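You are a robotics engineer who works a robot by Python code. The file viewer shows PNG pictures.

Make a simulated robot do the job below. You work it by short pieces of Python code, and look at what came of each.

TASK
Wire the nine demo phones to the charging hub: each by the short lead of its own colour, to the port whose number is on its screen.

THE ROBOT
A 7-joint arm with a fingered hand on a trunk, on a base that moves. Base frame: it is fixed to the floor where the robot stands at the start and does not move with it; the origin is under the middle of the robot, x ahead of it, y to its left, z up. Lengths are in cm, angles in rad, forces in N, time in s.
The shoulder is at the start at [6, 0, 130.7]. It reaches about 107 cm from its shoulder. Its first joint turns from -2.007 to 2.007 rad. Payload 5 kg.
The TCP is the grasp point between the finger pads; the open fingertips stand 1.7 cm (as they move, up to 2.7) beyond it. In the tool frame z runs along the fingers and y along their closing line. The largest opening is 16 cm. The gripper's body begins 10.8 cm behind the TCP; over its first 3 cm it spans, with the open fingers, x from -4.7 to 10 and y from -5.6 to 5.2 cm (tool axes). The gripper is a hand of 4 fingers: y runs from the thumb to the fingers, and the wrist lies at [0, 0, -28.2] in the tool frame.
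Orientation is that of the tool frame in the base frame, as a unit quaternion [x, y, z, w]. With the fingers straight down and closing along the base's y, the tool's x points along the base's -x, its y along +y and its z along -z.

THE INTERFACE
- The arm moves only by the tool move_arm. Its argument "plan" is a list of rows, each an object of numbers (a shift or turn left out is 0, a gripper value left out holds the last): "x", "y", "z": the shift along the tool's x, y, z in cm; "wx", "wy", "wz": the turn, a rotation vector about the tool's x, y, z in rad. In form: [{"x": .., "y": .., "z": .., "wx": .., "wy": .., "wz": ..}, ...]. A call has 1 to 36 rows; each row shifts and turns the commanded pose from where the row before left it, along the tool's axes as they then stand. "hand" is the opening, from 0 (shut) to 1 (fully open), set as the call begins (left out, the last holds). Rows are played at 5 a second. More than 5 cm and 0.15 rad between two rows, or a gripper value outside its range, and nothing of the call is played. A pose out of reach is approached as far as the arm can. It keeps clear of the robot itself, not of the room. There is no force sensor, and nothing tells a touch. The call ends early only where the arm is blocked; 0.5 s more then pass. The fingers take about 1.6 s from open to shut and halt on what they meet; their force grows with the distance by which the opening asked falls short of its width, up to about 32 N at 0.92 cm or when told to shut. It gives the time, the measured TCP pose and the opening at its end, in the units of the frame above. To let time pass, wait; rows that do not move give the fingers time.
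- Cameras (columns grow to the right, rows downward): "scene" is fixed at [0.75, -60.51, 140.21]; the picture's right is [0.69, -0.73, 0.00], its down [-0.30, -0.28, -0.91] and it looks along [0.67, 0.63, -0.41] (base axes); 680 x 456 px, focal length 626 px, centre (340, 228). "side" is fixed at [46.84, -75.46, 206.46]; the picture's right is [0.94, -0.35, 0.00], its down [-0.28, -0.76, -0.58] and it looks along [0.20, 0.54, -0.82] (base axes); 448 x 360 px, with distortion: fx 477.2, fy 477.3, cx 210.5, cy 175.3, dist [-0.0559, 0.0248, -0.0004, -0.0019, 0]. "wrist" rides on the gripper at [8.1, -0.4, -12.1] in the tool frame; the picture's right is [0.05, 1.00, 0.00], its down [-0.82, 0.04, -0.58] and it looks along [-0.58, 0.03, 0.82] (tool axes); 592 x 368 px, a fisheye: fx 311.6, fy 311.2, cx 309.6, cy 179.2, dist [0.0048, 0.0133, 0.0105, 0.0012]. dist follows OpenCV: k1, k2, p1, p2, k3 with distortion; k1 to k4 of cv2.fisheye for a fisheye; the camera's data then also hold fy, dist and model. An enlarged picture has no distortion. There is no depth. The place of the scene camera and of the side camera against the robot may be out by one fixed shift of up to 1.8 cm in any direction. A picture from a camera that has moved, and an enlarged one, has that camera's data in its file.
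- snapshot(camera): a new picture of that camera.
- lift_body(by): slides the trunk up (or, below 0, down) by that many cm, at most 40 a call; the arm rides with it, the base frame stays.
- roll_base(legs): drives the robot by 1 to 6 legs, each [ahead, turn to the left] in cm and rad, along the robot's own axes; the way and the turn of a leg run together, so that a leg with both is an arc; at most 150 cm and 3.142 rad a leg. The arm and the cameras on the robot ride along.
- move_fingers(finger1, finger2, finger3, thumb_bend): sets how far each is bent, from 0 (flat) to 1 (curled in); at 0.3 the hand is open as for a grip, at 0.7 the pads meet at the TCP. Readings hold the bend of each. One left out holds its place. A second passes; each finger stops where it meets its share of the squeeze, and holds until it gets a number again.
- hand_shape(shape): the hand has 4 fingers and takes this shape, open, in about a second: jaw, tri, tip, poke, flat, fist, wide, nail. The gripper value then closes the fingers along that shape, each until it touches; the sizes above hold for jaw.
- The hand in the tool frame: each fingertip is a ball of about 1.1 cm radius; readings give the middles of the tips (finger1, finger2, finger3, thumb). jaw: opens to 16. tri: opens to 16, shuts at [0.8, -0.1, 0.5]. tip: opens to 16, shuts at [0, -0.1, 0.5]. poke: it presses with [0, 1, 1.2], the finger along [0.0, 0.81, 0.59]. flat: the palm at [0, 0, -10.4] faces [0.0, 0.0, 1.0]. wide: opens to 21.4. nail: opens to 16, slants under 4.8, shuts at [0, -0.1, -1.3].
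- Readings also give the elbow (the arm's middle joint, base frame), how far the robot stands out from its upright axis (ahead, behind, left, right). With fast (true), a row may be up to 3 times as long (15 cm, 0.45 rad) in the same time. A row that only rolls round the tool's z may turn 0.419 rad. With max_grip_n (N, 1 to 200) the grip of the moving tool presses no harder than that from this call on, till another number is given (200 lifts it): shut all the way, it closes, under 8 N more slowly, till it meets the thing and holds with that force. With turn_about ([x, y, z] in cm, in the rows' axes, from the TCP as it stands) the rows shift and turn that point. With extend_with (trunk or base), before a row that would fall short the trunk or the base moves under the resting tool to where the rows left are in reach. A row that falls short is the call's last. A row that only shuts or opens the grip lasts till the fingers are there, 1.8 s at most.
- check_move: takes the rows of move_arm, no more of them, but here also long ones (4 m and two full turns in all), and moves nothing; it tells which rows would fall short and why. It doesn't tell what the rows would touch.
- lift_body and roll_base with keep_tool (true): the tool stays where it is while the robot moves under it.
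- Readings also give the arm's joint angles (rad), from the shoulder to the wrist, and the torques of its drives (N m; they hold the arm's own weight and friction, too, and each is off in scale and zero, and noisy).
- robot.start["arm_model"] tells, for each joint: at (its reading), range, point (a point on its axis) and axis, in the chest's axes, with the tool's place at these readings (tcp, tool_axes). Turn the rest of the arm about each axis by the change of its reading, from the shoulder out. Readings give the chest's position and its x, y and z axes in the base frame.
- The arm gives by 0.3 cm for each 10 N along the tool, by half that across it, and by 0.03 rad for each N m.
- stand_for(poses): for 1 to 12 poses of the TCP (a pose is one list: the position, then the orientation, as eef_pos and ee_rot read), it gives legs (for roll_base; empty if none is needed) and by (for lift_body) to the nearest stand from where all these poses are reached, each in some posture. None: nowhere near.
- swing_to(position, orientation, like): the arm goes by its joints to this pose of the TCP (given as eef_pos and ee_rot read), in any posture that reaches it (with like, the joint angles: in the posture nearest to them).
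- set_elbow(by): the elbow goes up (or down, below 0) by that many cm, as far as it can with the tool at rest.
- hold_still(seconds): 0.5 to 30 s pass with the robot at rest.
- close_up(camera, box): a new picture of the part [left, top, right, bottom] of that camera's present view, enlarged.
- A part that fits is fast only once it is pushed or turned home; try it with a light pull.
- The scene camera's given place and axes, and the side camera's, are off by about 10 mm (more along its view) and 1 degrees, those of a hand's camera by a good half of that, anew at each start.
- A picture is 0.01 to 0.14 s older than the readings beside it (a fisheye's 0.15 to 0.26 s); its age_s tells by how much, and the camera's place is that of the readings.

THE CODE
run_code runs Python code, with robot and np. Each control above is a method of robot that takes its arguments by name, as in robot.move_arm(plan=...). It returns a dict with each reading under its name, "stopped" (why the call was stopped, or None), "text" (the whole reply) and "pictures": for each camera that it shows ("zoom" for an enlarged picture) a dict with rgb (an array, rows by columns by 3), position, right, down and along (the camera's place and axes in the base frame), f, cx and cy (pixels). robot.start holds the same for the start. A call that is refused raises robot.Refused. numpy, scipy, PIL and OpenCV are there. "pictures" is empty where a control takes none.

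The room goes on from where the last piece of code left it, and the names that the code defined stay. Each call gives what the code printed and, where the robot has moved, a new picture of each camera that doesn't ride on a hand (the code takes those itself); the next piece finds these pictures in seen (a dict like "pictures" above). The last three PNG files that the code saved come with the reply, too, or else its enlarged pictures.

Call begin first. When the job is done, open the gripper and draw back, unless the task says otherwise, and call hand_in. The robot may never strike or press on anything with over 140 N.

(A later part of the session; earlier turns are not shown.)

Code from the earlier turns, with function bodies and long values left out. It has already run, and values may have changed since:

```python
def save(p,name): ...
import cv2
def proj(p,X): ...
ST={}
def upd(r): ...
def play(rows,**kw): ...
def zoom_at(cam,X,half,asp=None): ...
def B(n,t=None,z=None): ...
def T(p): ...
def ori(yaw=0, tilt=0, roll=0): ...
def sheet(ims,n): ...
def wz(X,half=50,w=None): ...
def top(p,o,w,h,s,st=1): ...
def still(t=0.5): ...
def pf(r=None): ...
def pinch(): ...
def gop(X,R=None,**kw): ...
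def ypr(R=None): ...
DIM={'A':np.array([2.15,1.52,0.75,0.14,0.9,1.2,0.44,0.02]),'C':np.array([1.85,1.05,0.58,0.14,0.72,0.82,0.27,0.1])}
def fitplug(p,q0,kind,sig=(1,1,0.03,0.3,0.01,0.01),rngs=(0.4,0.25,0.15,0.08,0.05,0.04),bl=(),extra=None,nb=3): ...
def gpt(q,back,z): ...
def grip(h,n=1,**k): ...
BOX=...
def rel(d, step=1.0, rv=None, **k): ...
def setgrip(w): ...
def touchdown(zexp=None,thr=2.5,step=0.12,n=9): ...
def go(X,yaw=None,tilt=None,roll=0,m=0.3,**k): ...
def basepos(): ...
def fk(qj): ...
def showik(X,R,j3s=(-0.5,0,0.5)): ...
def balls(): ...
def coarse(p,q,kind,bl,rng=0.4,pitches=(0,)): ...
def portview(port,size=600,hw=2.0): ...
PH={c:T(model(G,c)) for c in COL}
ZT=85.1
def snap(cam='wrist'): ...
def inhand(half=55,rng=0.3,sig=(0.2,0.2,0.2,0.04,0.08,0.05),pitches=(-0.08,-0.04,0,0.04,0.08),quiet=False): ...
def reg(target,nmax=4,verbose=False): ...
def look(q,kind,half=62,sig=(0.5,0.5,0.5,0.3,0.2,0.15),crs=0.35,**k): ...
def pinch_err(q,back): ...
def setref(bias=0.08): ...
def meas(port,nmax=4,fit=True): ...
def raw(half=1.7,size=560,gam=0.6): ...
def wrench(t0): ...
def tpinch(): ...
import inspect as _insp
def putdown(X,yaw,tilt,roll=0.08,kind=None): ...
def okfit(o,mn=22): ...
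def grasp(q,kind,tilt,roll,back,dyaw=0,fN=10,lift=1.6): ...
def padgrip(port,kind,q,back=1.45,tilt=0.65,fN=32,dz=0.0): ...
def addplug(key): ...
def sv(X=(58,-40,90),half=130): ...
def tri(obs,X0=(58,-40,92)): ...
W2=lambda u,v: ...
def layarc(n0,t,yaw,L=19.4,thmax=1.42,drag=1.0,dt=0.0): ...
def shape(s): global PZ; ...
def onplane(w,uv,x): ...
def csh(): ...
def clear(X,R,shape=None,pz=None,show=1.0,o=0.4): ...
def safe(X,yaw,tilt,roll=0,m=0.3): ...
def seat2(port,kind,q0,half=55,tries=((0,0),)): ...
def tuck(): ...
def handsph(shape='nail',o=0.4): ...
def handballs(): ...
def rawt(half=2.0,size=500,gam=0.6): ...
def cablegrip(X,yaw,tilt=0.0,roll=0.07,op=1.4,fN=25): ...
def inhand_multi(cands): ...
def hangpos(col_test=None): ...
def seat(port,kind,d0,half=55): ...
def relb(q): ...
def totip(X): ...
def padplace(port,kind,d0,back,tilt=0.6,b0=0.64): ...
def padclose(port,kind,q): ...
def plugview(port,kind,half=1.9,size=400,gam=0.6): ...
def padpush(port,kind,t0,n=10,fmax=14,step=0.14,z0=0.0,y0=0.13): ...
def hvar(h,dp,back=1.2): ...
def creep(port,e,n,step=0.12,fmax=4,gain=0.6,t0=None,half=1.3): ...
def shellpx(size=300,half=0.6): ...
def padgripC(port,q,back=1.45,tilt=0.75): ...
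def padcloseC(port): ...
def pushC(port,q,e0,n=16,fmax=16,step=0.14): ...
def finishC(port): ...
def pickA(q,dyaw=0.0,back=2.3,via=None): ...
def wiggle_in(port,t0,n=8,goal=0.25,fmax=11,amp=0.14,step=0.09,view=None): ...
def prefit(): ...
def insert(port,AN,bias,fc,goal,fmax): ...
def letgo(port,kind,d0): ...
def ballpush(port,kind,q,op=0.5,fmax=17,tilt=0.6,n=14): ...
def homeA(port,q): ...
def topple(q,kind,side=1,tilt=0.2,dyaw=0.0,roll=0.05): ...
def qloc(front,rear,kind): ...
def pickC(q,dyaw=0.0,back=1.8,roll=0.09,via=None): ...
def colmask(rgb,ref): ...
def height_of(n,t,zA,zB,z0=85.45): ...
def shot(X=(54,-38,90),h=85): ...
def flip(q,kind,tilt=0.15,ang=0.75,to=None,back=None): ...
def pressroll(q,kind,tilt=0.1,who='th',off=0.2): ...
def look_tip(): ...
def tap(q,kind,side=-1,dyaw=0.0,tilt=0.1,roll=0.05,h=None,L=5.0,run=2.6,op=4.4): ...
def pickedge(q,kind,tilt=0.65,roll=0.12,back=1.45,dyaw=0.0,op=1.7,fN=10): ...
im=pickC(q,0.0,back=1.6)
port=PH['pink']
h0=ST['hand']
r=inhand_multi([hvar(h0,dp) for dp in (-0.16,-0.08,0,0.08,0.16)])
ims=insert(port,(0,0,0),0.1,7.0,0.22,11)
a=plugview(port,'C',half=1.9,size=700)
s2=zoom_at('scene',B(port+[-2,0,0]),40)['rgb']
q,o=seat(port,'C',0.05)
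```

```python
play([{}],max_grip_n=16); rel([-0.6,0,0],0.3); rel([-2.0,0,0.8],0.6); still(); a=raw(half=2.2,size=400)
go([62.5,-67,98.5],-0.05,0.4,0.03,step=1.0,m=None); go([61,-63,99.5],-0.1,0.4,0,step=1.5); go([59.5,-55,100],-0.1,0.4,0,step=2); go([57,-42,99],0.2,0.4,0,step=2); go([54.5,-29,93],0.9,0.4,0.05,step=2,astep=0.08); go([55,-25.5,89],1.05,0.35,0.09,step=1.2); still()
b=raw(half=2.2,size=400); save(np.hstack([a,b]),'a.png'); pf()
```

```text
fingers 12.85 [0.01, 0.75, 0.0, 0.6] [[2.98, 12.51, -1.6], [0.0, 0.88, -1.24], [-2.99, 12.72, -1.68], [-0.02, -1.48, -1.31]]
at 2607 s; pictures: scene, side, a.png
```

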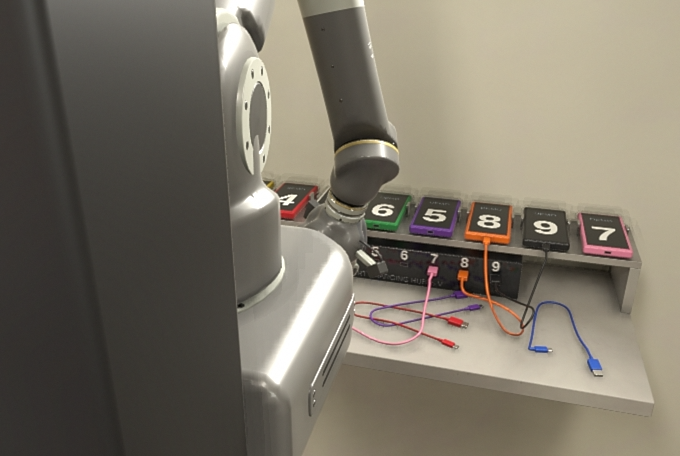

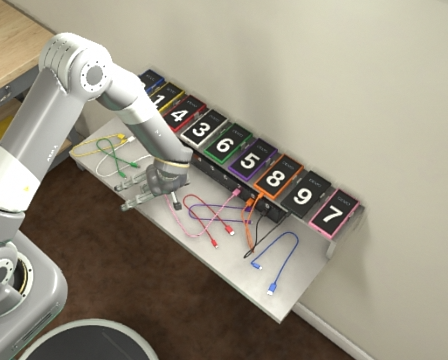

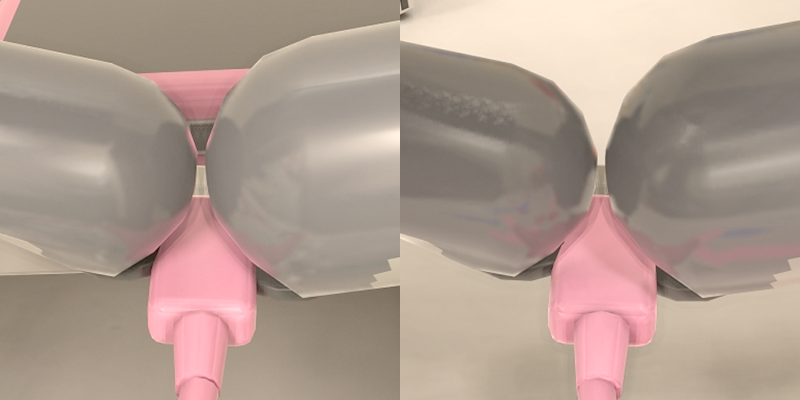

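```python
p,R=ST['hand']; ST['hand']=(p-R[:,0]*0.6,R)
q=putdown([55,-25.5],1.05,0.3,0.09); q,o=look(q,'C',crs=0.7); a=o['im']; okfit(o)
save(a,'a.png')
im=pickC(q,0.0,back=1.8); save(np.hstack([a,im]),'a.png')
```

```text
touch [ 54.961 -25.273  86.62 ] [-0.073  0.255  3.068]
plug [ 55.13 -24.45  85.31   1.08   0.06   0.02] fit 34/38 balls [-0.7   1.95  4.24] [-0.96 -2.28  4.27]
clearance []
plug [ 55.18 -24.46  85.27   1.02   0.08   0.03] fit 22/28 balls [-1.65  1.81  3.28] [-1.53 -2.27  3.33]
plug [ 55.31 -24.06  85.29   1.11   0.07   0.03] fit 26/35 balls [-1.75  2.17  1.97] [-2.23 -1.87  2.1 ]
plug [ 55.43 -24.04  85.38   1.1    0.09   0.03] fit 26/37 balls [-1.51  2.02  2.08] [-1.96 -2.03  2.22]
plug [ 55.38 -24.05  85.24   1.1    0.11   0.03] fit 25/36 balls [-1.35  2.12  2.05] [-1.82 -1.92  2.2 ]
touch [ 54.486 -25.538  86.384] [0.75  0.912 4.125]
plug [ 55.41 -23.96  85.18   1.1    0.09   0.04] fit 17/30 balls [-1.51  2.16  1.09] [-2.03 -1.83  1.32]
Traceback (most recent call last):
  File "code235", line 4, in <module>
    im=pickC(q,0.0,back=1.8); save(np.hstack([a,im]),'a.png')
  File "code198", line 6, in pickC
    im=grasp(q,'C',0.45,roll,back,dyaw=dyaw,fN=10); ST['yaw']=ypr()[0]+2*np.pi*round((y-ypr()[0])/2/np.pi); return im
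  File "code115", line 10, in grasp
    touchdown(); q,o0=look(q,kind,sig=sg); okfit(o0); d=pinch_err(q,back)
                                           ~~~~~^^^^
  File "code115", line 2, in okfit
    if o['good']<mn or o['good']<0.55*o['n']: save(o['im'],'bad.png'); raise RuntimeError('poor fit')
                                                                       ^^^^^^^^^^^^^^^^^^^^^^^^^^^^^^
RuntimeError: poor fit
at 2632 s; pictures: scene, side, a.png, bad.png
```

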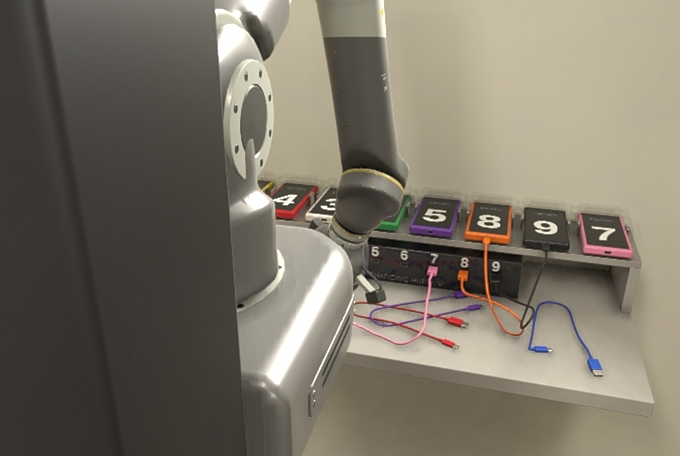

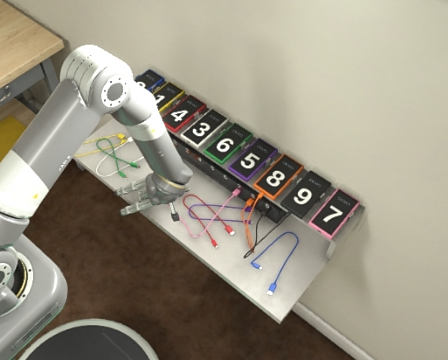

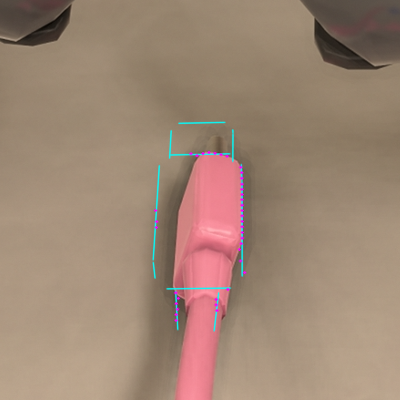

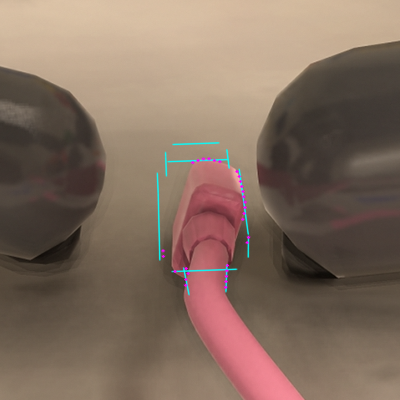

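```python
y=ypr()[0]; v=-np.array([-np.sin(y),np.cos(y),0]); h=np.array([np.cos(y),np.sin(y),0])
rel(np.array([0,0,0.68])+h*0.5,0.4); still(); ims=[raw(half=2.2,size=350)]
for i in range(3):
    rel(v*0.5,0.25); still(); ims.append(raw(half=2.2,size=350))
save(np.hstack(ims),'a.png')
```

```text
at 2637 s; pictures: scene, side, a.png
```

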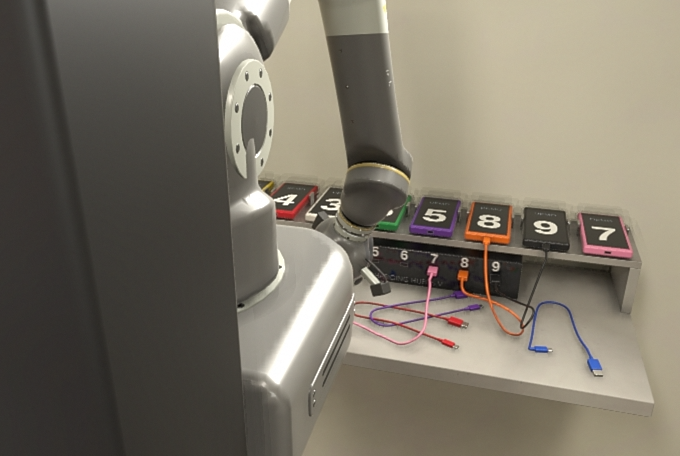

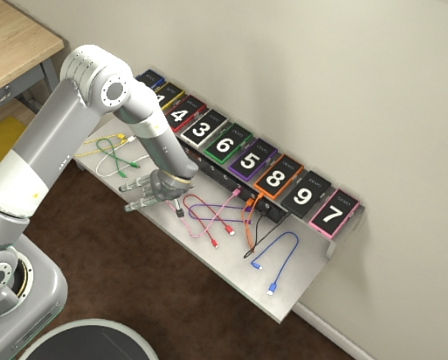

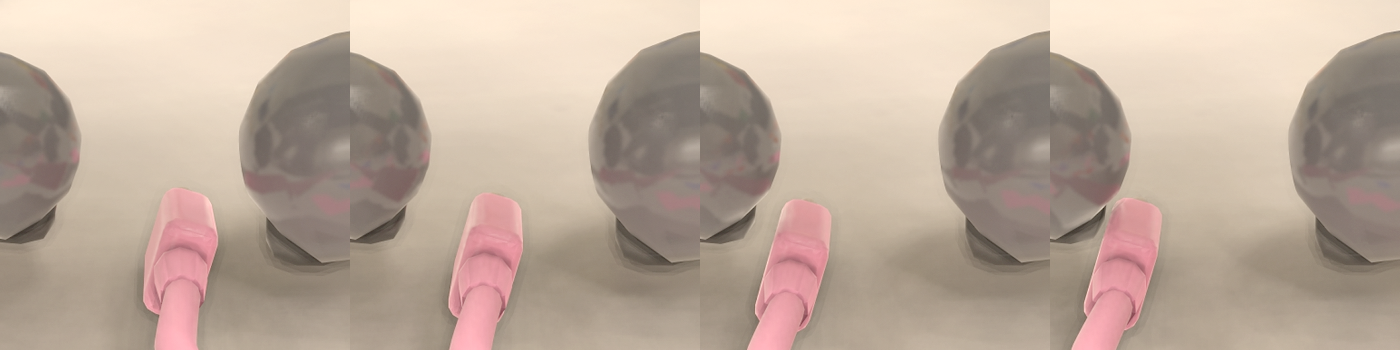

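```python
ims=[]
for i in range(4):
    rel(v*0.3,0.3); still(); ims.append(raw(half=2.2,size=350))
save(np.hstack(ims),'a.png')
```

```text
at 2641 s; pictures: scene, side, a.png
```

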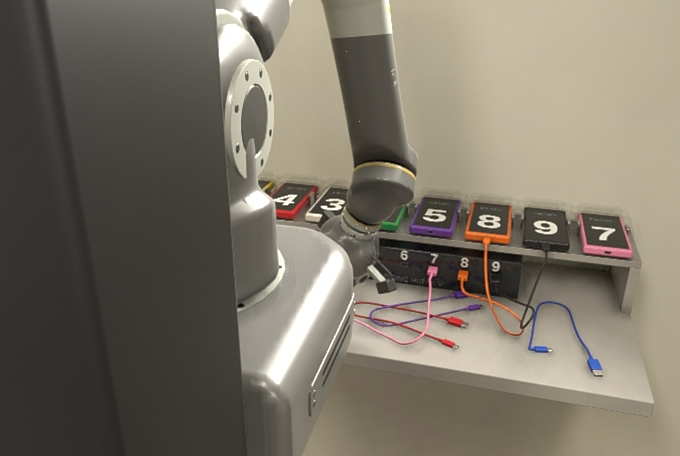

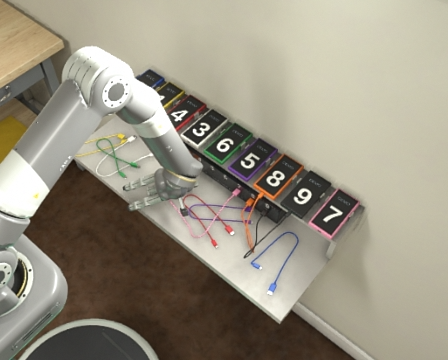

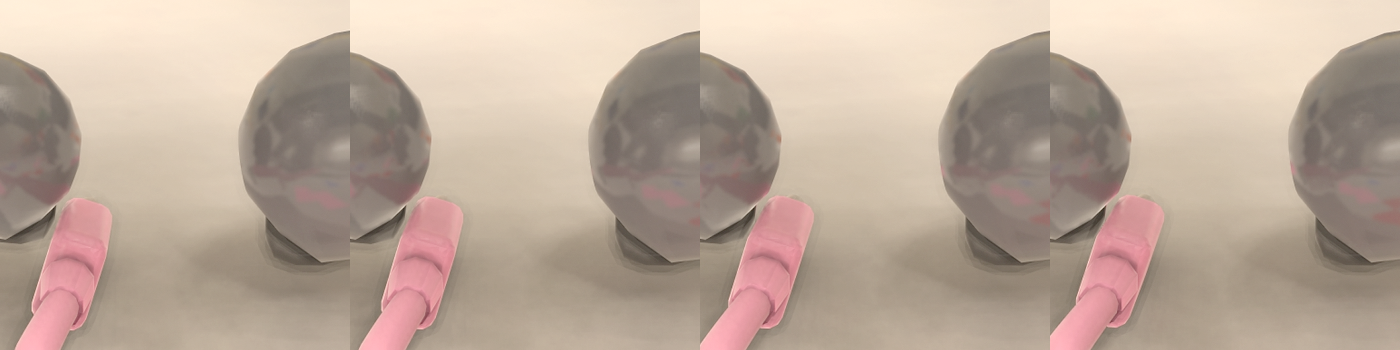

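```python
rel(-v*1.0+[0,0,1.5],0.6); still(); X=pinch(); q=np.array([X[0]+0.9,X[1]+0.3,ZT+0.525,1.05,0,1.85]); q,o=look(q,'C',sig=(1,1,0.15,0.25,0.1,0.3),crs=1.0); save(o['im'],'a.png')
for n in (52,53,54): print(n,clear(np.array([n,-24,87.7]),ori(-0.2,-0.6,0.3),show=2,o=0.8))
```

```text
plug [ 56.29 -25.64  85.49   1.03  -0.18   1.97] fit 45/47 balls [-0.78  1.91 -2.8 ] [-0.99  3.5   1.03]
52 [('th', 'table', 0.37)]
53 [('th', 'table', 0.37)]
54 [('th', 'table', 0.37)]
at 2643 s; pictures: scene, side, a.png
```

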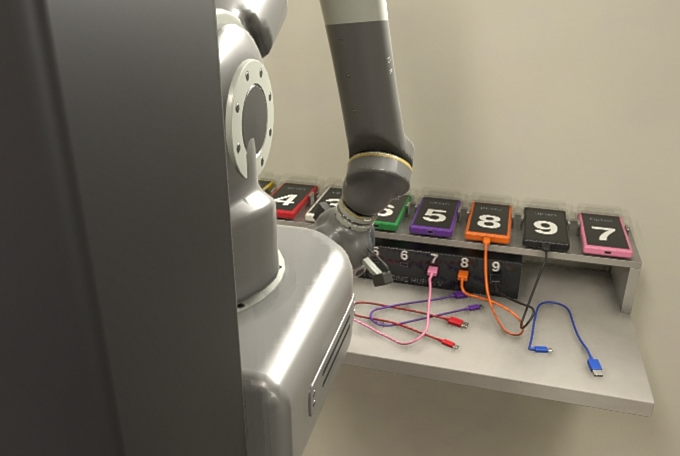

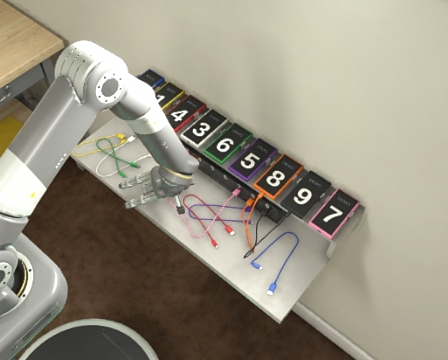

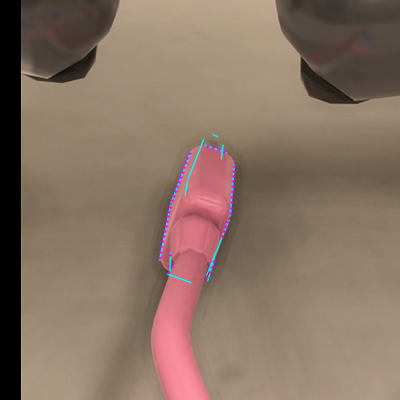

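```python
def local(kind='C',op=7,half=130):
    setgrip(op); still(); X=pinch(); z=wz([X[0],X[1],85.4],half); o_=[round(X[0]),round(X[1]),ZT+DIM[kind][2]/2]; ST['loc']=(o_,10,10,40); return top(z,o_,10,10,40,1)
def domino(X,yaw,kind='C',z=87.7,op=1.7):
    X0=pinch(); y0=ST['yaw']; X=np.array(X,float)
    go(np.r_[(X0[:2]+X)/2,90.5],y0,0.4,0.12,step=1.5,m=None); go(np.r_[X,90.5],(y0+yaw)/2,0.0,0.15,step=1.5,astep=0.1); go(np.r_[X,89.6],yaw,-0.6,0.3,step=1.5,astep=0.1); still()
    go(np.r_[X,z],yaw,-0.6,0.3,step=0.6,m=None); still(); a=raw(half=2.5,size=400)
    grip(op/16,max_grip_n=200); still(); b=raw(half=2.5,size=400); v=np.array([np.sin(yaw),-np.cos(yaw),0]); rel(v*0.7+[0,0,0.3],0.35); rel(v*0.7+[0,0,0.9],0.4); rel([0,0,1.5],0.8); still(); c=raw(half=2.5,size=400)
    go(np.r_[X,92],yaw,-0.1,0.05,step=1.5); return np.hstack([a,b,c,local(kind)])
q[4]=0; im=pickedge(q,'C'); save(im,'a.png')
im=domino([54,-24],-0.2); save(im,'b.png')
```

```text
[('f2', 'table', 0.47), ('th', 'table', -0.06)]
plug [ 56.32 -25.73  85.54   0.96  -0.07   1.89] fit 29/33 balls [-1.67  1.79 -2.62] [-1.61  2.9   1.38]
plug [ 56.47 -25.87  85.6    0.97  -0.22   1.9 ] fit 16/17 balls [-1.63  0.45 -2.34] [-1.87  1.59  1.65]
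touch [ 55.685 -26.871  86.52 ] [ 0.378 -0.091  3.054]
nail 0.2 [0.22, 0.75, 0.14, 0.87] [[3.04, 10.14, 0.19], [-0.03, 1.06, -1.18], [-3.09, 11.01, -0.23], [-0.04, -1.46, -1.4]]
at 2674 s; pictures: scene, side, a.png, b.png
```

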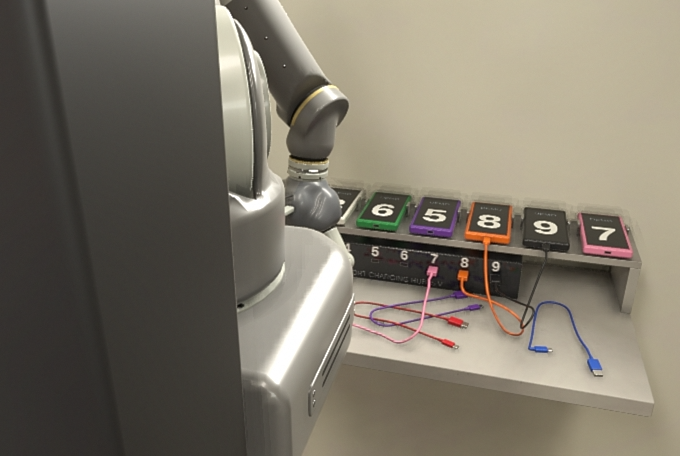

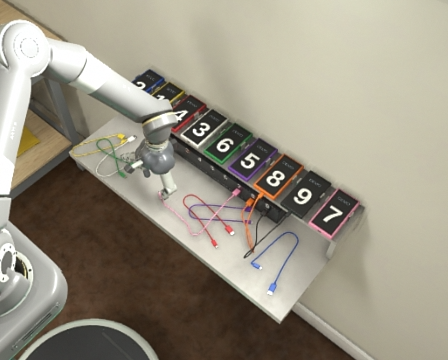

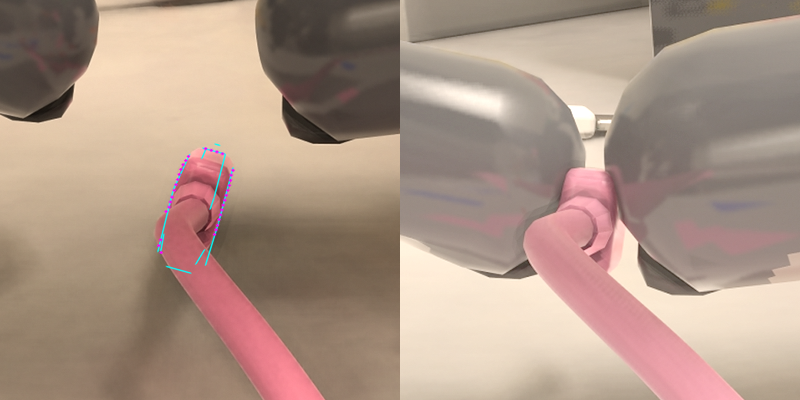

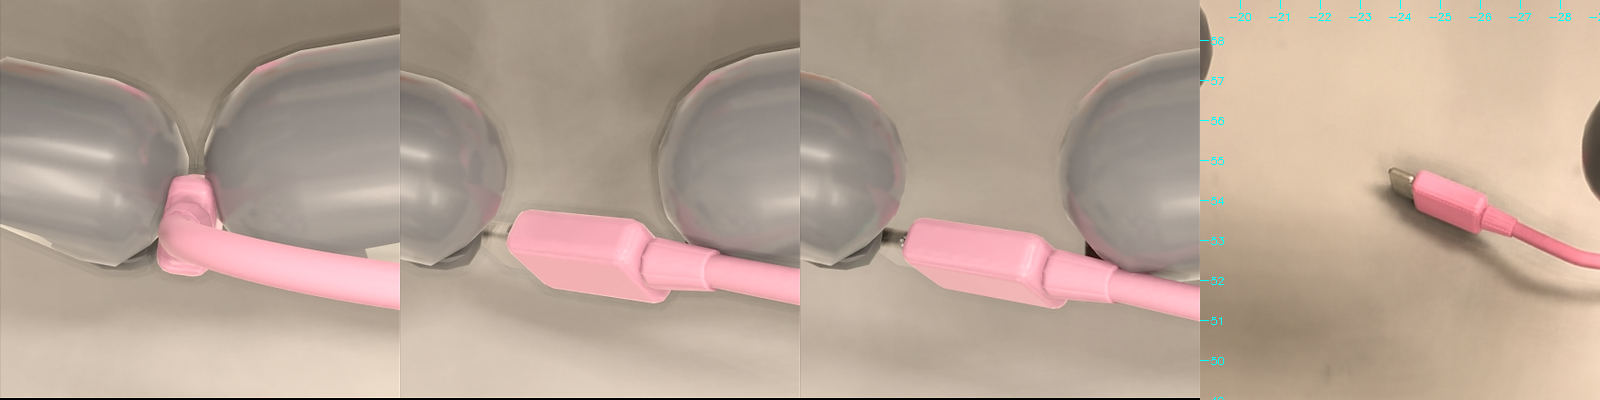

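```python
for y in (2.3,2.6,2.9): print(y,clear(np.array([52,-24.5,86.5]),ori(y,0.45,0.09),show=2.5,o=0.8))
print(clear(np.array([51,-23,87.2]),ori(0.8,-0.6,0.25),show=2.5,o=0.8)); print({k:BOX[k] for k in ('shelf','phones','hub')})
q=qloc((215,183),(286,214),'C'); q[5]=1.9; go([53.5,-25,93],0.6,0.2,0.08); im=pickedge(q,'C',back=1.0); save(im,'a.png')
```

```text
2.3 [('f2', 'table', 0.44), ('th', 'table', -0.03), ('f1', 'table', 1.61)]
2.6 [('f2', 'table', 0.44), ('th', 'table', -0.03), ('f1', 'table', 0.22)]
2.9 [('f2', 'table', 0.44), ('th', 'table', -0.03), ('f1', 'table', 0.22), ('cam', 'hub', 1.82), ('cam', 'shelf', 2.4), ('cam', 'phones', 2.31)]
[('f2', 'table', 1.53), ('th', 'table', 0.11)]
{'shelf': ([np.float64(69.85357822889634), np.float64(-75.92876518199682), np.float64(93.20341787422748)], [np.float64(84.00357822889634), np.float64(9.671234818003178), np.float64(94.40341787422749)]), 'phones': ([np.float64(69.22357822889634), np.float64(-74.22876518199682), np.float64(95.00341787422748)], [np.float64(84.00357822889634), np.float64(8.37123481800318), np.float64(96.40341787422749)]), 'hub': ([np.float64(69.22357822889634), np.float64(-57.92876518199682), np.float64(80.00341787422748)], [np.float64(84.00357822889634), np.float64(-8.028765181996821), np.float64(91.90341787422749)])}
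[('f2', 'table', 0.47), ('th', 'table', -0.06)]
plug [ 53.9  -25.32  85.16   0.91  -0.08   1.7 ] fit 17/23 balls [-1.08  3.08 -1.96] [-0.28  3.41  1.83]
Traceback (most recent call last):
  File "code240", line 3, in <module>
    q=qloc((215,183),(286,214),'C'); q[5]=1.9; go([53.5,-25,93],0.6,0.2,0.08); im=pickedge(q,'C',back=1.0); save(im,'a.png')
                                                                                  ~~~~~~~~^^^^^^^^^^^^^^^^
  File "code224", line 6, in pickedge
    go(Xh,y,tilt,roll); go(X+[0,0,1.8],y,tilt,roll,step=1.5); still(); q,o=look(q,kind,sig=(0.6,0.6,0.15,0.25,0.15,0.15),crs=0.7); okfit(o); a=o['im']
                                                                                                                                   ~~~~~^^^
  File "code115", line 2, in okfit
    if o['good']<mn or o['good']<0.55*o['n']: save(o['im'],'bad.png'); raise RuntimeError('poor fit')
                                                                       ^^^^^^^^^^^^^^^^^^^^^^^^^^^^^^
RuntimeError: poor fit
at 2681 s; pictures: scene, side, bad.png
```

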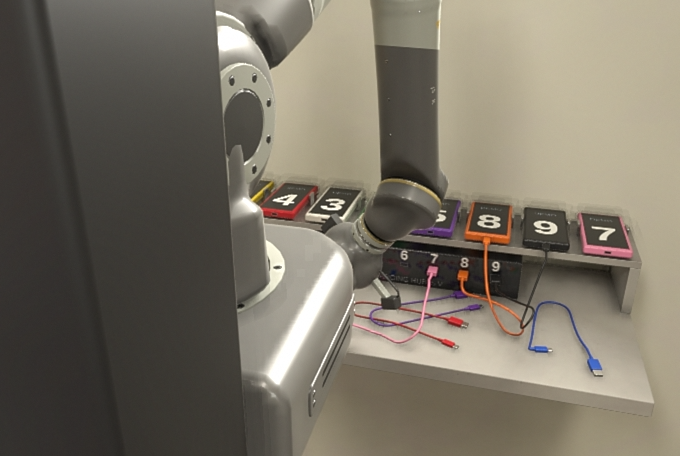

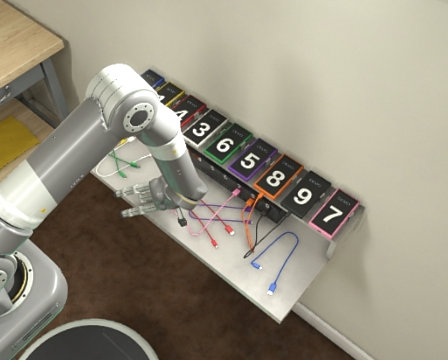

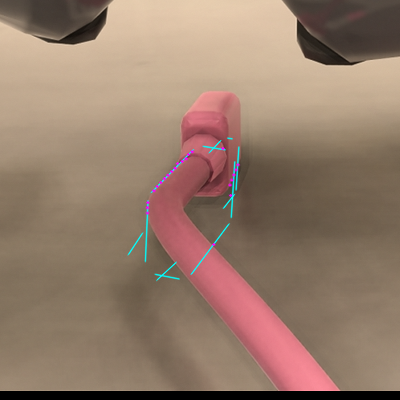

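```python
X=pinch(); go(X+[0,0,0.8],ST['yaw'],0.1,0.08); still()
def look_multi(q,kind,pitches=(0,),rolls=(0,),crs=0.8,half=62,dz=(0,)):
    z=wz(q[:3]-0.7*np.array([np.cos(q[3]),np.sin(q[3]),0]),half); bl=balls(); best=None
    for p in pitches:
        for r in rolls:
          for d in dz:
            q1=q.copy(); q1[4]=p; q1[5]=r; q1[2]+=d; q1=coarse(z,q1,kind,bl,crs)
            q2,o=fitplug(z,q1,kind,sig=(0.6,0.6,0.2,0.25,0.15,0.2),bl=bl,rngs=(0.25,0.15,0.1,0.06,0.04,0.04),nb=2); o['z']=z
            if best is None or o['good']>best[1]['good']: best=(q2,o)
    q2,o=best; print('plug',q2.round(2),'fit %d/%d'%(o['good'],o['n'])); return q2,o
q[2]=ZT+0.6; q2,o=look_multi(q,'C',(0,0.2,0.4),(1.57,1.9)); save(np.hstack([o['im'],raw(half=2.5,size=400)]),'a.png')
```

```text
plug [ 54.37 -24.53  85.63   1.08  -0.1    1.61] fit 60/64
at 2683 s; pictures: scene, side, a.png
```

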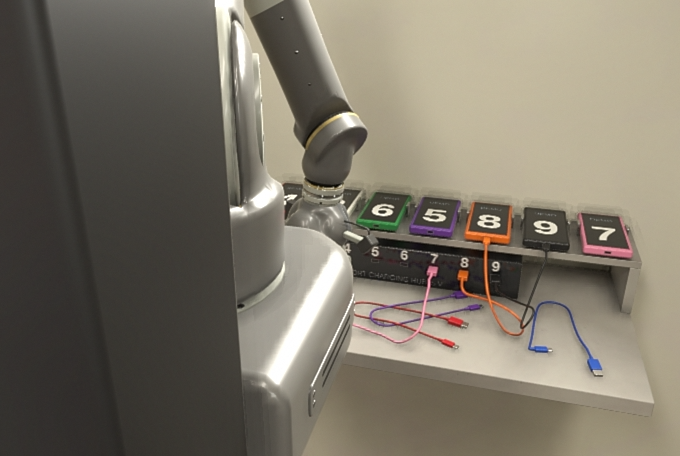

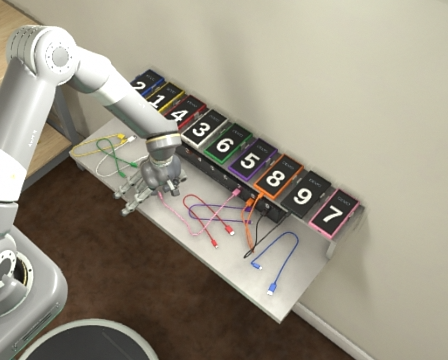

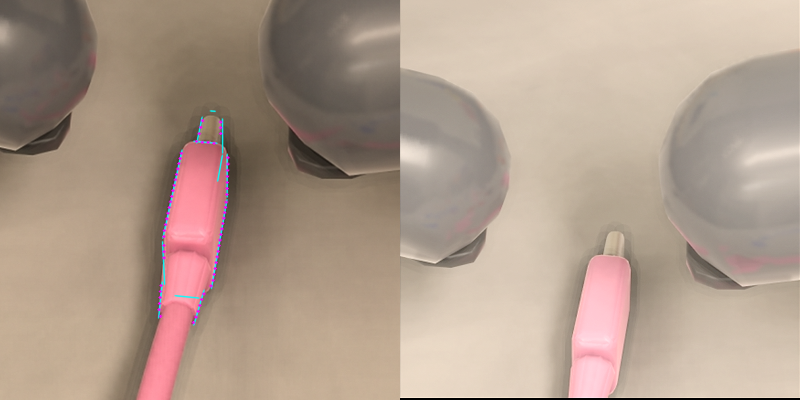

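```python
q=q2.copy(); back=1.1; y=q[3]; ST['yaw']=y; R=ori(y,0.62,0.12); X=gpt(q,back,ZT+2.0)
go(X+[0,0,1.5],y,0.62,0.12); gop(X,R,step=1); still(); snap(); rel(pinch_err(q,back)); still(); touchdown(); a=raw(half=2.2,size=400)
grip(0.0,max_grip_n=10); still(0.8); rel([0,0,0.8]); rel([0,0,0.8]); still(); pf(); b=raw(half=2.2,size=400)
go([53,-24,90],y,0.3,0.12,step=1.5,m=None); go([51.2,-23,89.3],0.75,-0.62,0.27,step=1.5,astep=0.1); still(); c=raw(half=2.2,size=400)
save(np.hstack([a,b,c,cv2.resize(sv((51.5,-23,88),25),(400,400))]),'a.png')
```

```text
touch [ 53.813 -25.31   86.534] [1.338 0.753 3.765]
nail 0.22 [0.2, 0.74, 0.15, 0.86] [[2.98, 10.34, 0.0], [0.02, 0.94, -1.23], [-3.05, 10.79, -0.17], [-0.09, -1.5, -1.45]]
at 2701 s; pictures: scene, side, a.png
```

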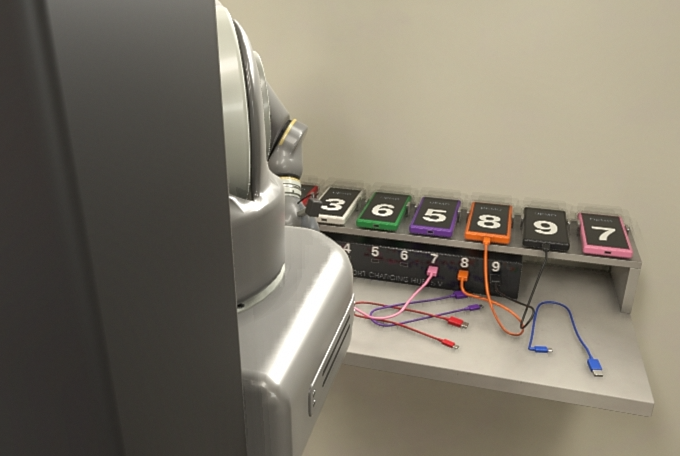

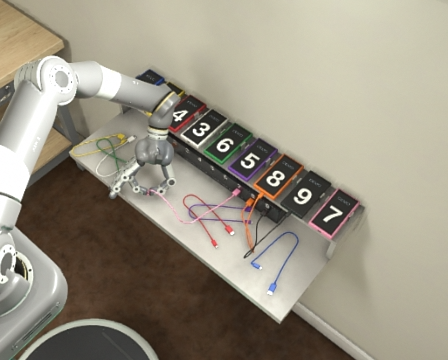

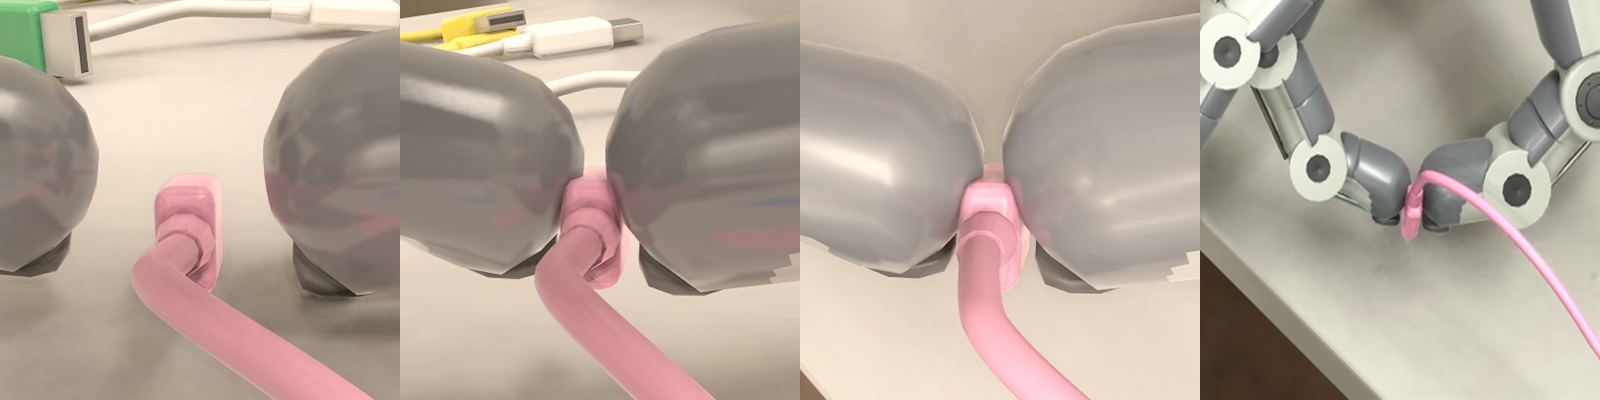

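```python
port=PH['pink']
for tl in (0.5,0.7,0.95):
    X=port+[-1.5,0,0]; R=ori(0,tl,np.pi/2); print(tl,clear(X,R,o=0.1,show=2.5)); 
    for dt in (0,20,35):
        print(' base shifted',-dt); showik(X+[0,dt,0],R,(-1.0,-0.5,0,0.5))
```

```text
0.5 [('f2', 'phones', 0.65), ('th', 'shelf', 0.88), ('th', 'sideR', 2.18), ('th', 'phones', 0.57), ('th', 'table', 2.25)]
 base shifted 0
 base shifted -20
[ 0.46  1.67 -0.5   0.88  0.99  2.47  2.85] margin 0.15
[ 0.46  1.67 -0.5   0.88 -0.23 -2.47  1.63] margin 0.39
[0.7  1.61 0.   0.88 0.73 2.07 3.08] margin -0.08
[ 0.7   1.61  0.    0.88 -1.02 -2.07  1.34] margin 0.79
[ 0.93  1.67  0.5   0.88  0.36  1.76 -2.95] margin 0.05
[ 0.93  1.67  0.5   0.88 -1.69 -1.76  1.28] margin 0.84
 base shifted -35
[ 0.14  1.55 -0.5   1.31  1.14  2.45  2.67] margin 0.33
[ 0.14  1.55 -0.5   1.31 -0.11 -2.45  1.42] margin 0.41
[0.49 1.46 0.   1.31 0.98 1.9  2.91] margin 0.09
[ 0.49  1.46  0.    1.31 -0.94 -1.9   0.99] margin 0.96
[ 0.84  1.55  0.5   1.31  0.69  1.44 -3.1 ] margin -0.09
[ 0.84  1.55  0.5   1.3  -1.63 -1.44  0.87] margin 1.11
0.7 [('f2', 'phones', 0.63), ('th', 'shelf', 0.89), ('th', 'phones', 0.58), ('th', 'table', 2.25)]
 base shifted 0
 base shifted -20
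[ 0.39  1.58 -0.5   1.18  1.18  2.39  2.79] margin 0.22
[ 0.39  1.58 -0.5   1.18 -0.15 -2.39  1.45] margin 0.47
[0.71 1.5  0.   1.18 0.97 1.9  2.99] margin 0.01
[ 0.71  1.5   0.    1.18 -0.95 -1.9   1.08] margin 0.96
[ 1.02  1.58  0.5   1.18  0.64  1.49 -3.03] margin -0.03
[ 1.02  1.58  0.5   1.18 -1.63 -1.49  0.97] margin 0.93
 base shifted -35
[ 0.07  1.5  -0.5   1.51  1.36  2.41  2.64] margin 0.36
[ 0.07  1.5  -0.5   1.51  0.06 -2.41  1.34] margin 0.45
[0.48 1.4  0.   1.51 1.22 1.83 2.79] margin 0.21
[ 0.48  1.4   0.    1.51 -0.76 -1.83  0.81] margin 1.03
[0.89 1.5  0.5  1.51 0.98 1.3  3.01] margin -0.00
[ 0.89  1.5   0.5   1.51 -1.43 -1.3   0.59] margin 1.06
0.95 [('f2', 'phones', 0.62), ('th', 'shelf', 0.91), ('th', 'phones', 0.59), ('th', 'table', 2.25)]
 base shifted 0
[ 0.59  1.87 -1.    0.7   1.83  2.34 -3.06] margin -0.06
[ 0.59  1.87 -1.    0.7   0.43 -2.34  1.82] margin 0.52
[ 0.73  1.74 -0.5   0.7   1.4   2.13 -3.07] margin -0.07
[ 0.73  1.74 -0.5   0.7  -0.27 -2.13  1.54] margin 0.66
[ 0.92  1.69  0.    0.7   1.01  1.87 -2.98] margin 0.02
[ 0.92  1.69  0.    0.7  -0.94 -1.87  1.35] margin 0.66
[ 1.11  1.74  0.5   0.7   0.59  1.62 -2.83] margin 0.17
[ 1.11  1.74  0.5   0.7  -1.59 -1.62  1.28] margin 0.66
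 base shifted -20
[-0.05  1.84 -1.    1.45  1.76  2.83  2.78] margin 0.03
[-0.05  1.84 -1.    1.45  1.15 -2.83  2.17] margin 0.03
[ 0.3   1.51 -0.5   1.45  1.46  2.33  2.74] margin 0.26
[ 0.3   1.51 -0.5   1.45  0.04 -2.33  1.32] margin 0.53
[0.69 1.41 0.   1.45 1.27 1.81 2.84] margin 0.16
[ 0.69  1.41  0.    1.45 -0.74 -1.81  0.83] margin 1.06
[1.08 1.51 0.5  1.45 1.02 1.3  3.03] margin -0.03
[ 1.08  1.51  0.5   1.45 -1.4  -1.3   0.61] margin 0.88
 base shifted -35
[-0.5   1.91 -1.    1.71  2.33  2.59  3.13] margin -0.13
[-0.5   1.91 -1.    1.71  1.31 -2.59  2.11] margin 0.27
[-0.05  1.48 -0.5   1.71  1.68  2.39  2.64] margin 0.36
[-0.05  1.48 -0.5   1.71  0.35 -2.39  1.31] margin 0.47
[0.43 1.36 0.   1.71 1.52 1.86 2.62] margin 0.38
[ 0.43  1.36  0.    1.71 -0.44 -1.86  0.65] margin 0.86
[0.9  1.48 0.5  1.71 1.36 1.27 2.69] margin 0.31
[ 0.9   1.48  0.5   1.71 -1.07 -1.27  0.26] margin 0.86
at 2701 s; pictures: none, as the robot has not moved
```

```python
go([53,-24,90],1.1,0.3,0.12,step=1.5,astep=0.1); go([54,-25,88],1.1,0.65,0.12,step=1.0,m=None); go([54,-25,87.1],1.1,0.65,0.12,step=0.7,m=None); still(); touchdown(thr=2)
grip(1.7/16,max_grip_n=200); still(); a=raw(half=2.2,size=400); rel([0,0,1.0],0.5); rel([0,0,2],1); go([54,-25,92],1.1,0.1,0.05); b=local()
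go([48,-35,112],0,0.2,0); save(np.hstack([a,b]),'a.png'); print(basepos(),ST['r']['joint angles'])
```

```text
touch [ 54.112 -25.152  86.43 ] [0.253 0.24  5.453]
[ -2.062 -32.85    0.018] [-0.817, 0.353, -0.981, 2.295, -2.318, -0.611, 1.079]
at 2724 s; pictures: scene, side, a.png
```

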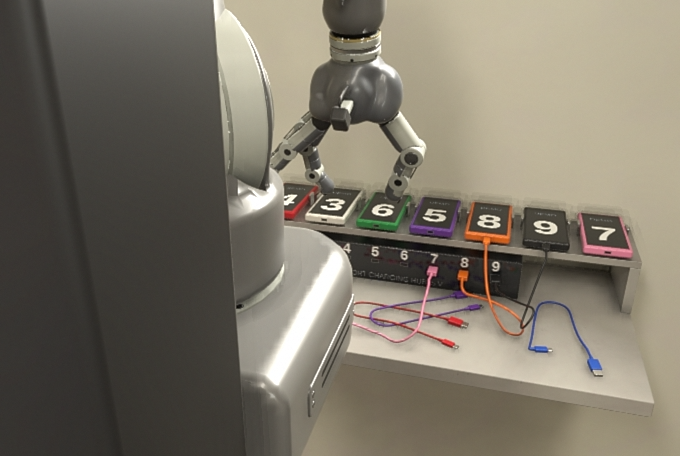

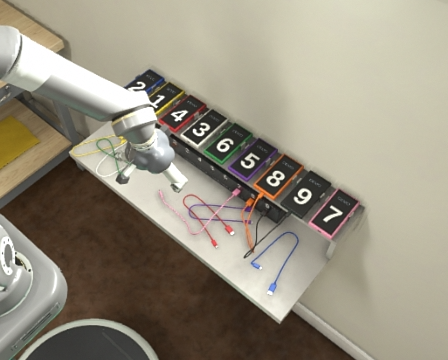

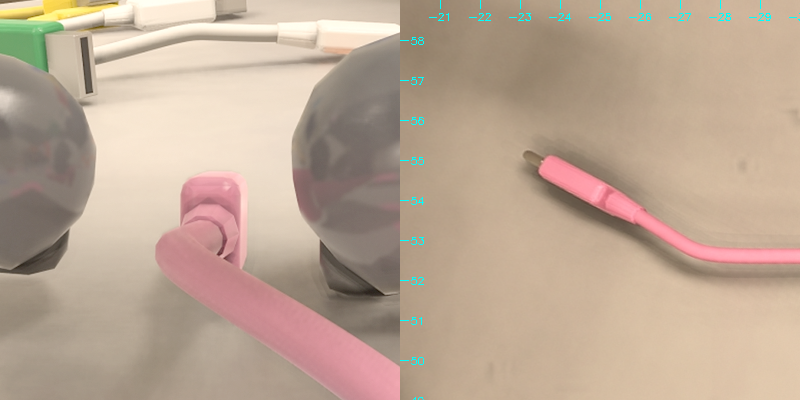

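```python
setgrip(14); go([45,-60,118],-0.6,0.1,0); go([22,-85,120],-1.45,-0.1,0); still(); w1=snap()
go([10,-92,120],-2.3,-0.1,0); still(); w2=snap(); print(ST['r']['joint angles'])
def mark(w):
    im=w['rgb'].copy()
    for a in np.linspace(0,6.28,60):
        u,v=proj(w,B([-2+36*np.cos(a),-58+36*np.sin(a),0]))[0]
        if 0<u<592 and 0<v<368: cv2.circle(im,(int(u),int(v)),2,(0,255,0),-1)
    return im[::-1,::-1]
save(np.hstack([mark(w1),mark(w2)]),'a.png')
```

```text
[0.846, 0.852, -1.112, 1.466, -1.833, -1.681, 2.37]
at 2732 s; pictures: scene, side, a.png
```

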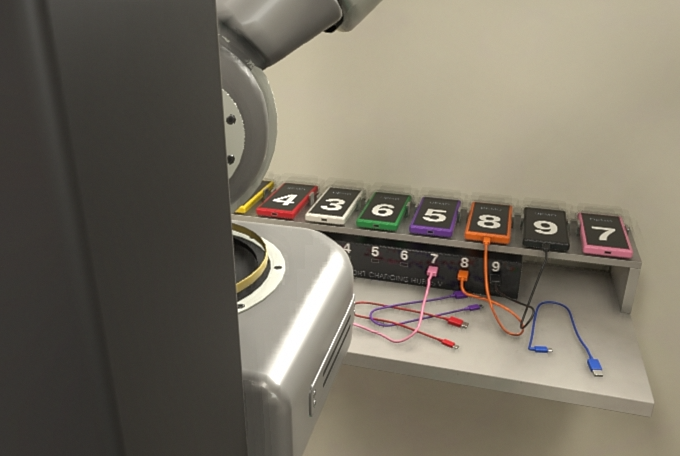

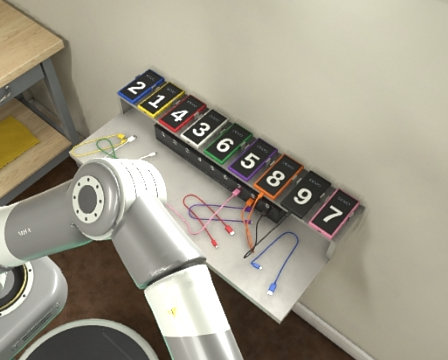

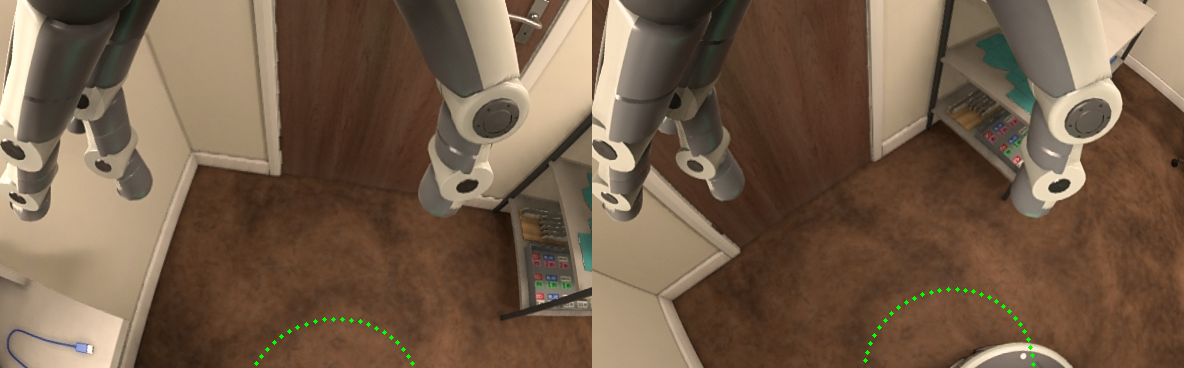

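```python
go([22,-85,120],-1.45,-0.1,0); go([43,-55,118],-0.5,0.1,0); go([44,-35,116],0,0.2,0)
def base_free(n,t):
    b=basepos(); d=np.array([n,t])-b[:2]; L=np.linalg.norm(d); a=np.arctan2(d[1],d[0])
    if abs(a)>np.pi/2+0.3: a=a-np.pi*np.sign(a); L=-L
    r=upd(robot.roll_base(legs=[[0,float(a-b[2])],[float(L),0],[0,float(-a)]])); print(r['stopped'],basepos(),pinch(),ypr())
base_free(-1,-60); ST['yaw']=ypr()[0]
port=PH['pink']
for tl in (0.5,0.7): showik(port+[-1.5,0,0],ori(0,tl,np.pi/2),(0,0.5,0.8))
print(ST['r']['joint angles']); save(sv((58,-45,90),150),'a.png')
```

```text
None [  0.231 -59.934   0.028] [ 45.656 -62.002 116.034] [0.008 0.201 0.002]
[0.63 1.5  0.   1.19 0.83 1.98 2.95] margin 0.06
[ 0.63  1.5   0.    1.19 -1.02 -1.98  1.1 ] margin 0.88
[ 0.95  1.58  0.5   1.19  0.51  1.56 -3.04] margin -0.04
[ 0.95  1.58  0.5   1.19 -1.71 -1.56  1.03] margin 1.00
[ 1.12  1.71  0.8   1.19  0.22  1.38 -2.81] margin 0.19
[ 1.12  1.71  0.8   1.19 -2.14 -1.38  1.11] margin 0.72
[0.63 1.42 0.   1.41 1.06 1.87 2.85] margin 0.15
[ 0.63  1.42  0.    1.41 -0.89 -1.87  0.9 ] margin 0.99
[1.01 1.52 0.5  1.41 0.79 1.37 3.11] margin -0.11
[ 1.01  1.52  0.5   1.41 -1.57 -1.37  0.75] margin 0.94
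[ 1.22  1.68  0.8   1.41  0.49  1.11 -2.92] margin 0.09
[ 1.22  1.68  0.8   1.41 -2.05 -1.11  0.83] margin 0.73
[-1.307, 0.255, -1.484, 2.37, -2.45, -0.703, 1.222]
at 2748 s; pictures: scene, side, a.png
```

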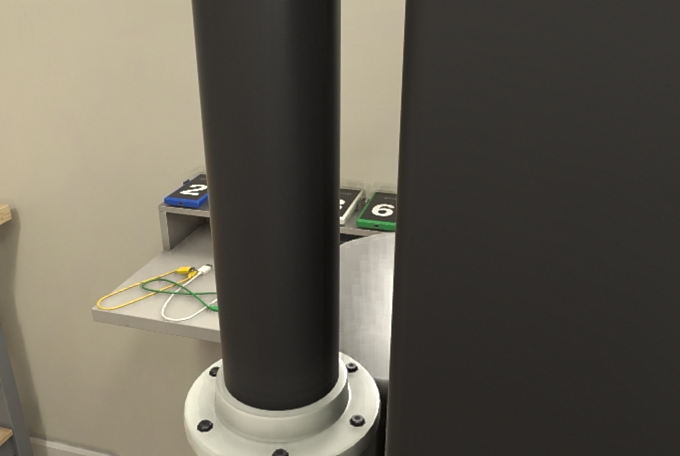

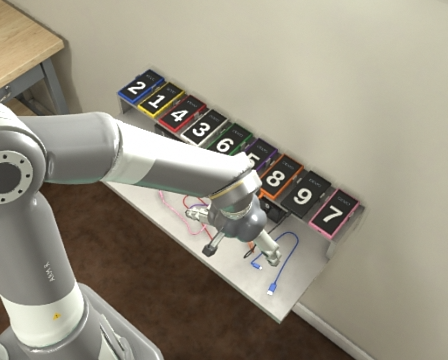

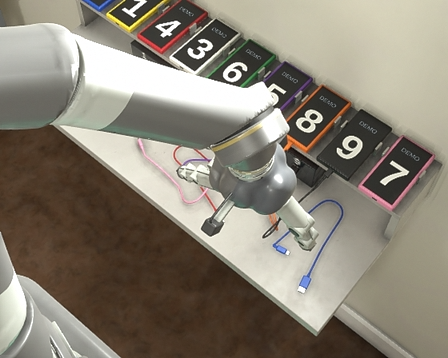

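```python
upd(robot.set_elbow(by=30)); print(ST['r']['joint angles']); setgrip(1.7)
go([58,-62,106],0,0.45,0); still(); reg(port,verbose=True)
go([59,-66,104],0,0.55,0.8,astep=0.1); print(ST['r']['joint angles']); go([61,-70,99],0,0.55,1.57,astep=0.1); print(ST['r']['joint angles'],ST['r']['elbow'])
go(port+[-5,0,0],0,0.55,1.57,step=1.5); still(); reg(port,verbose=True); w=snap(); print(ST['r']['joint angles'],T(np.array(ST['r']['elbow']))); save(cv2.resize(w['rgb'][::-1,::-1],None,fx=1.7,fy=1.7),'a.png')
```

```text
[-1.278, 0.201, -1.435, 2.37, -2.552, -0.674, 1.299]
reg ['pink', ('d', 9), ('d', 8), ('d', 7)] d [ 0.107 -0.053 -0.04 ] [ 0.125 -0.038  0.037] rms 0.0037716817126476152
[0.272, 0.766, -0.307, 2.082, -1.155, -1.286, 0.288]
[0.761, 1.326, 0.072, 1.55, -1.15, -1.883, 0.873] [70.91, -58.96, 135.84]
reg ['pink', ('d', 9)] d [ 0.076 -0.05  -0.062] [ 0.028 -0.005 -0.081] rms 0.00026704206827895383
[0.738, 1.435, 0.089, 1.377, -1.15, -1.855, 0.934] [ 35.305 -85.115 131.3  ]
at 2761 s; pictures: scene, side, a.png
```

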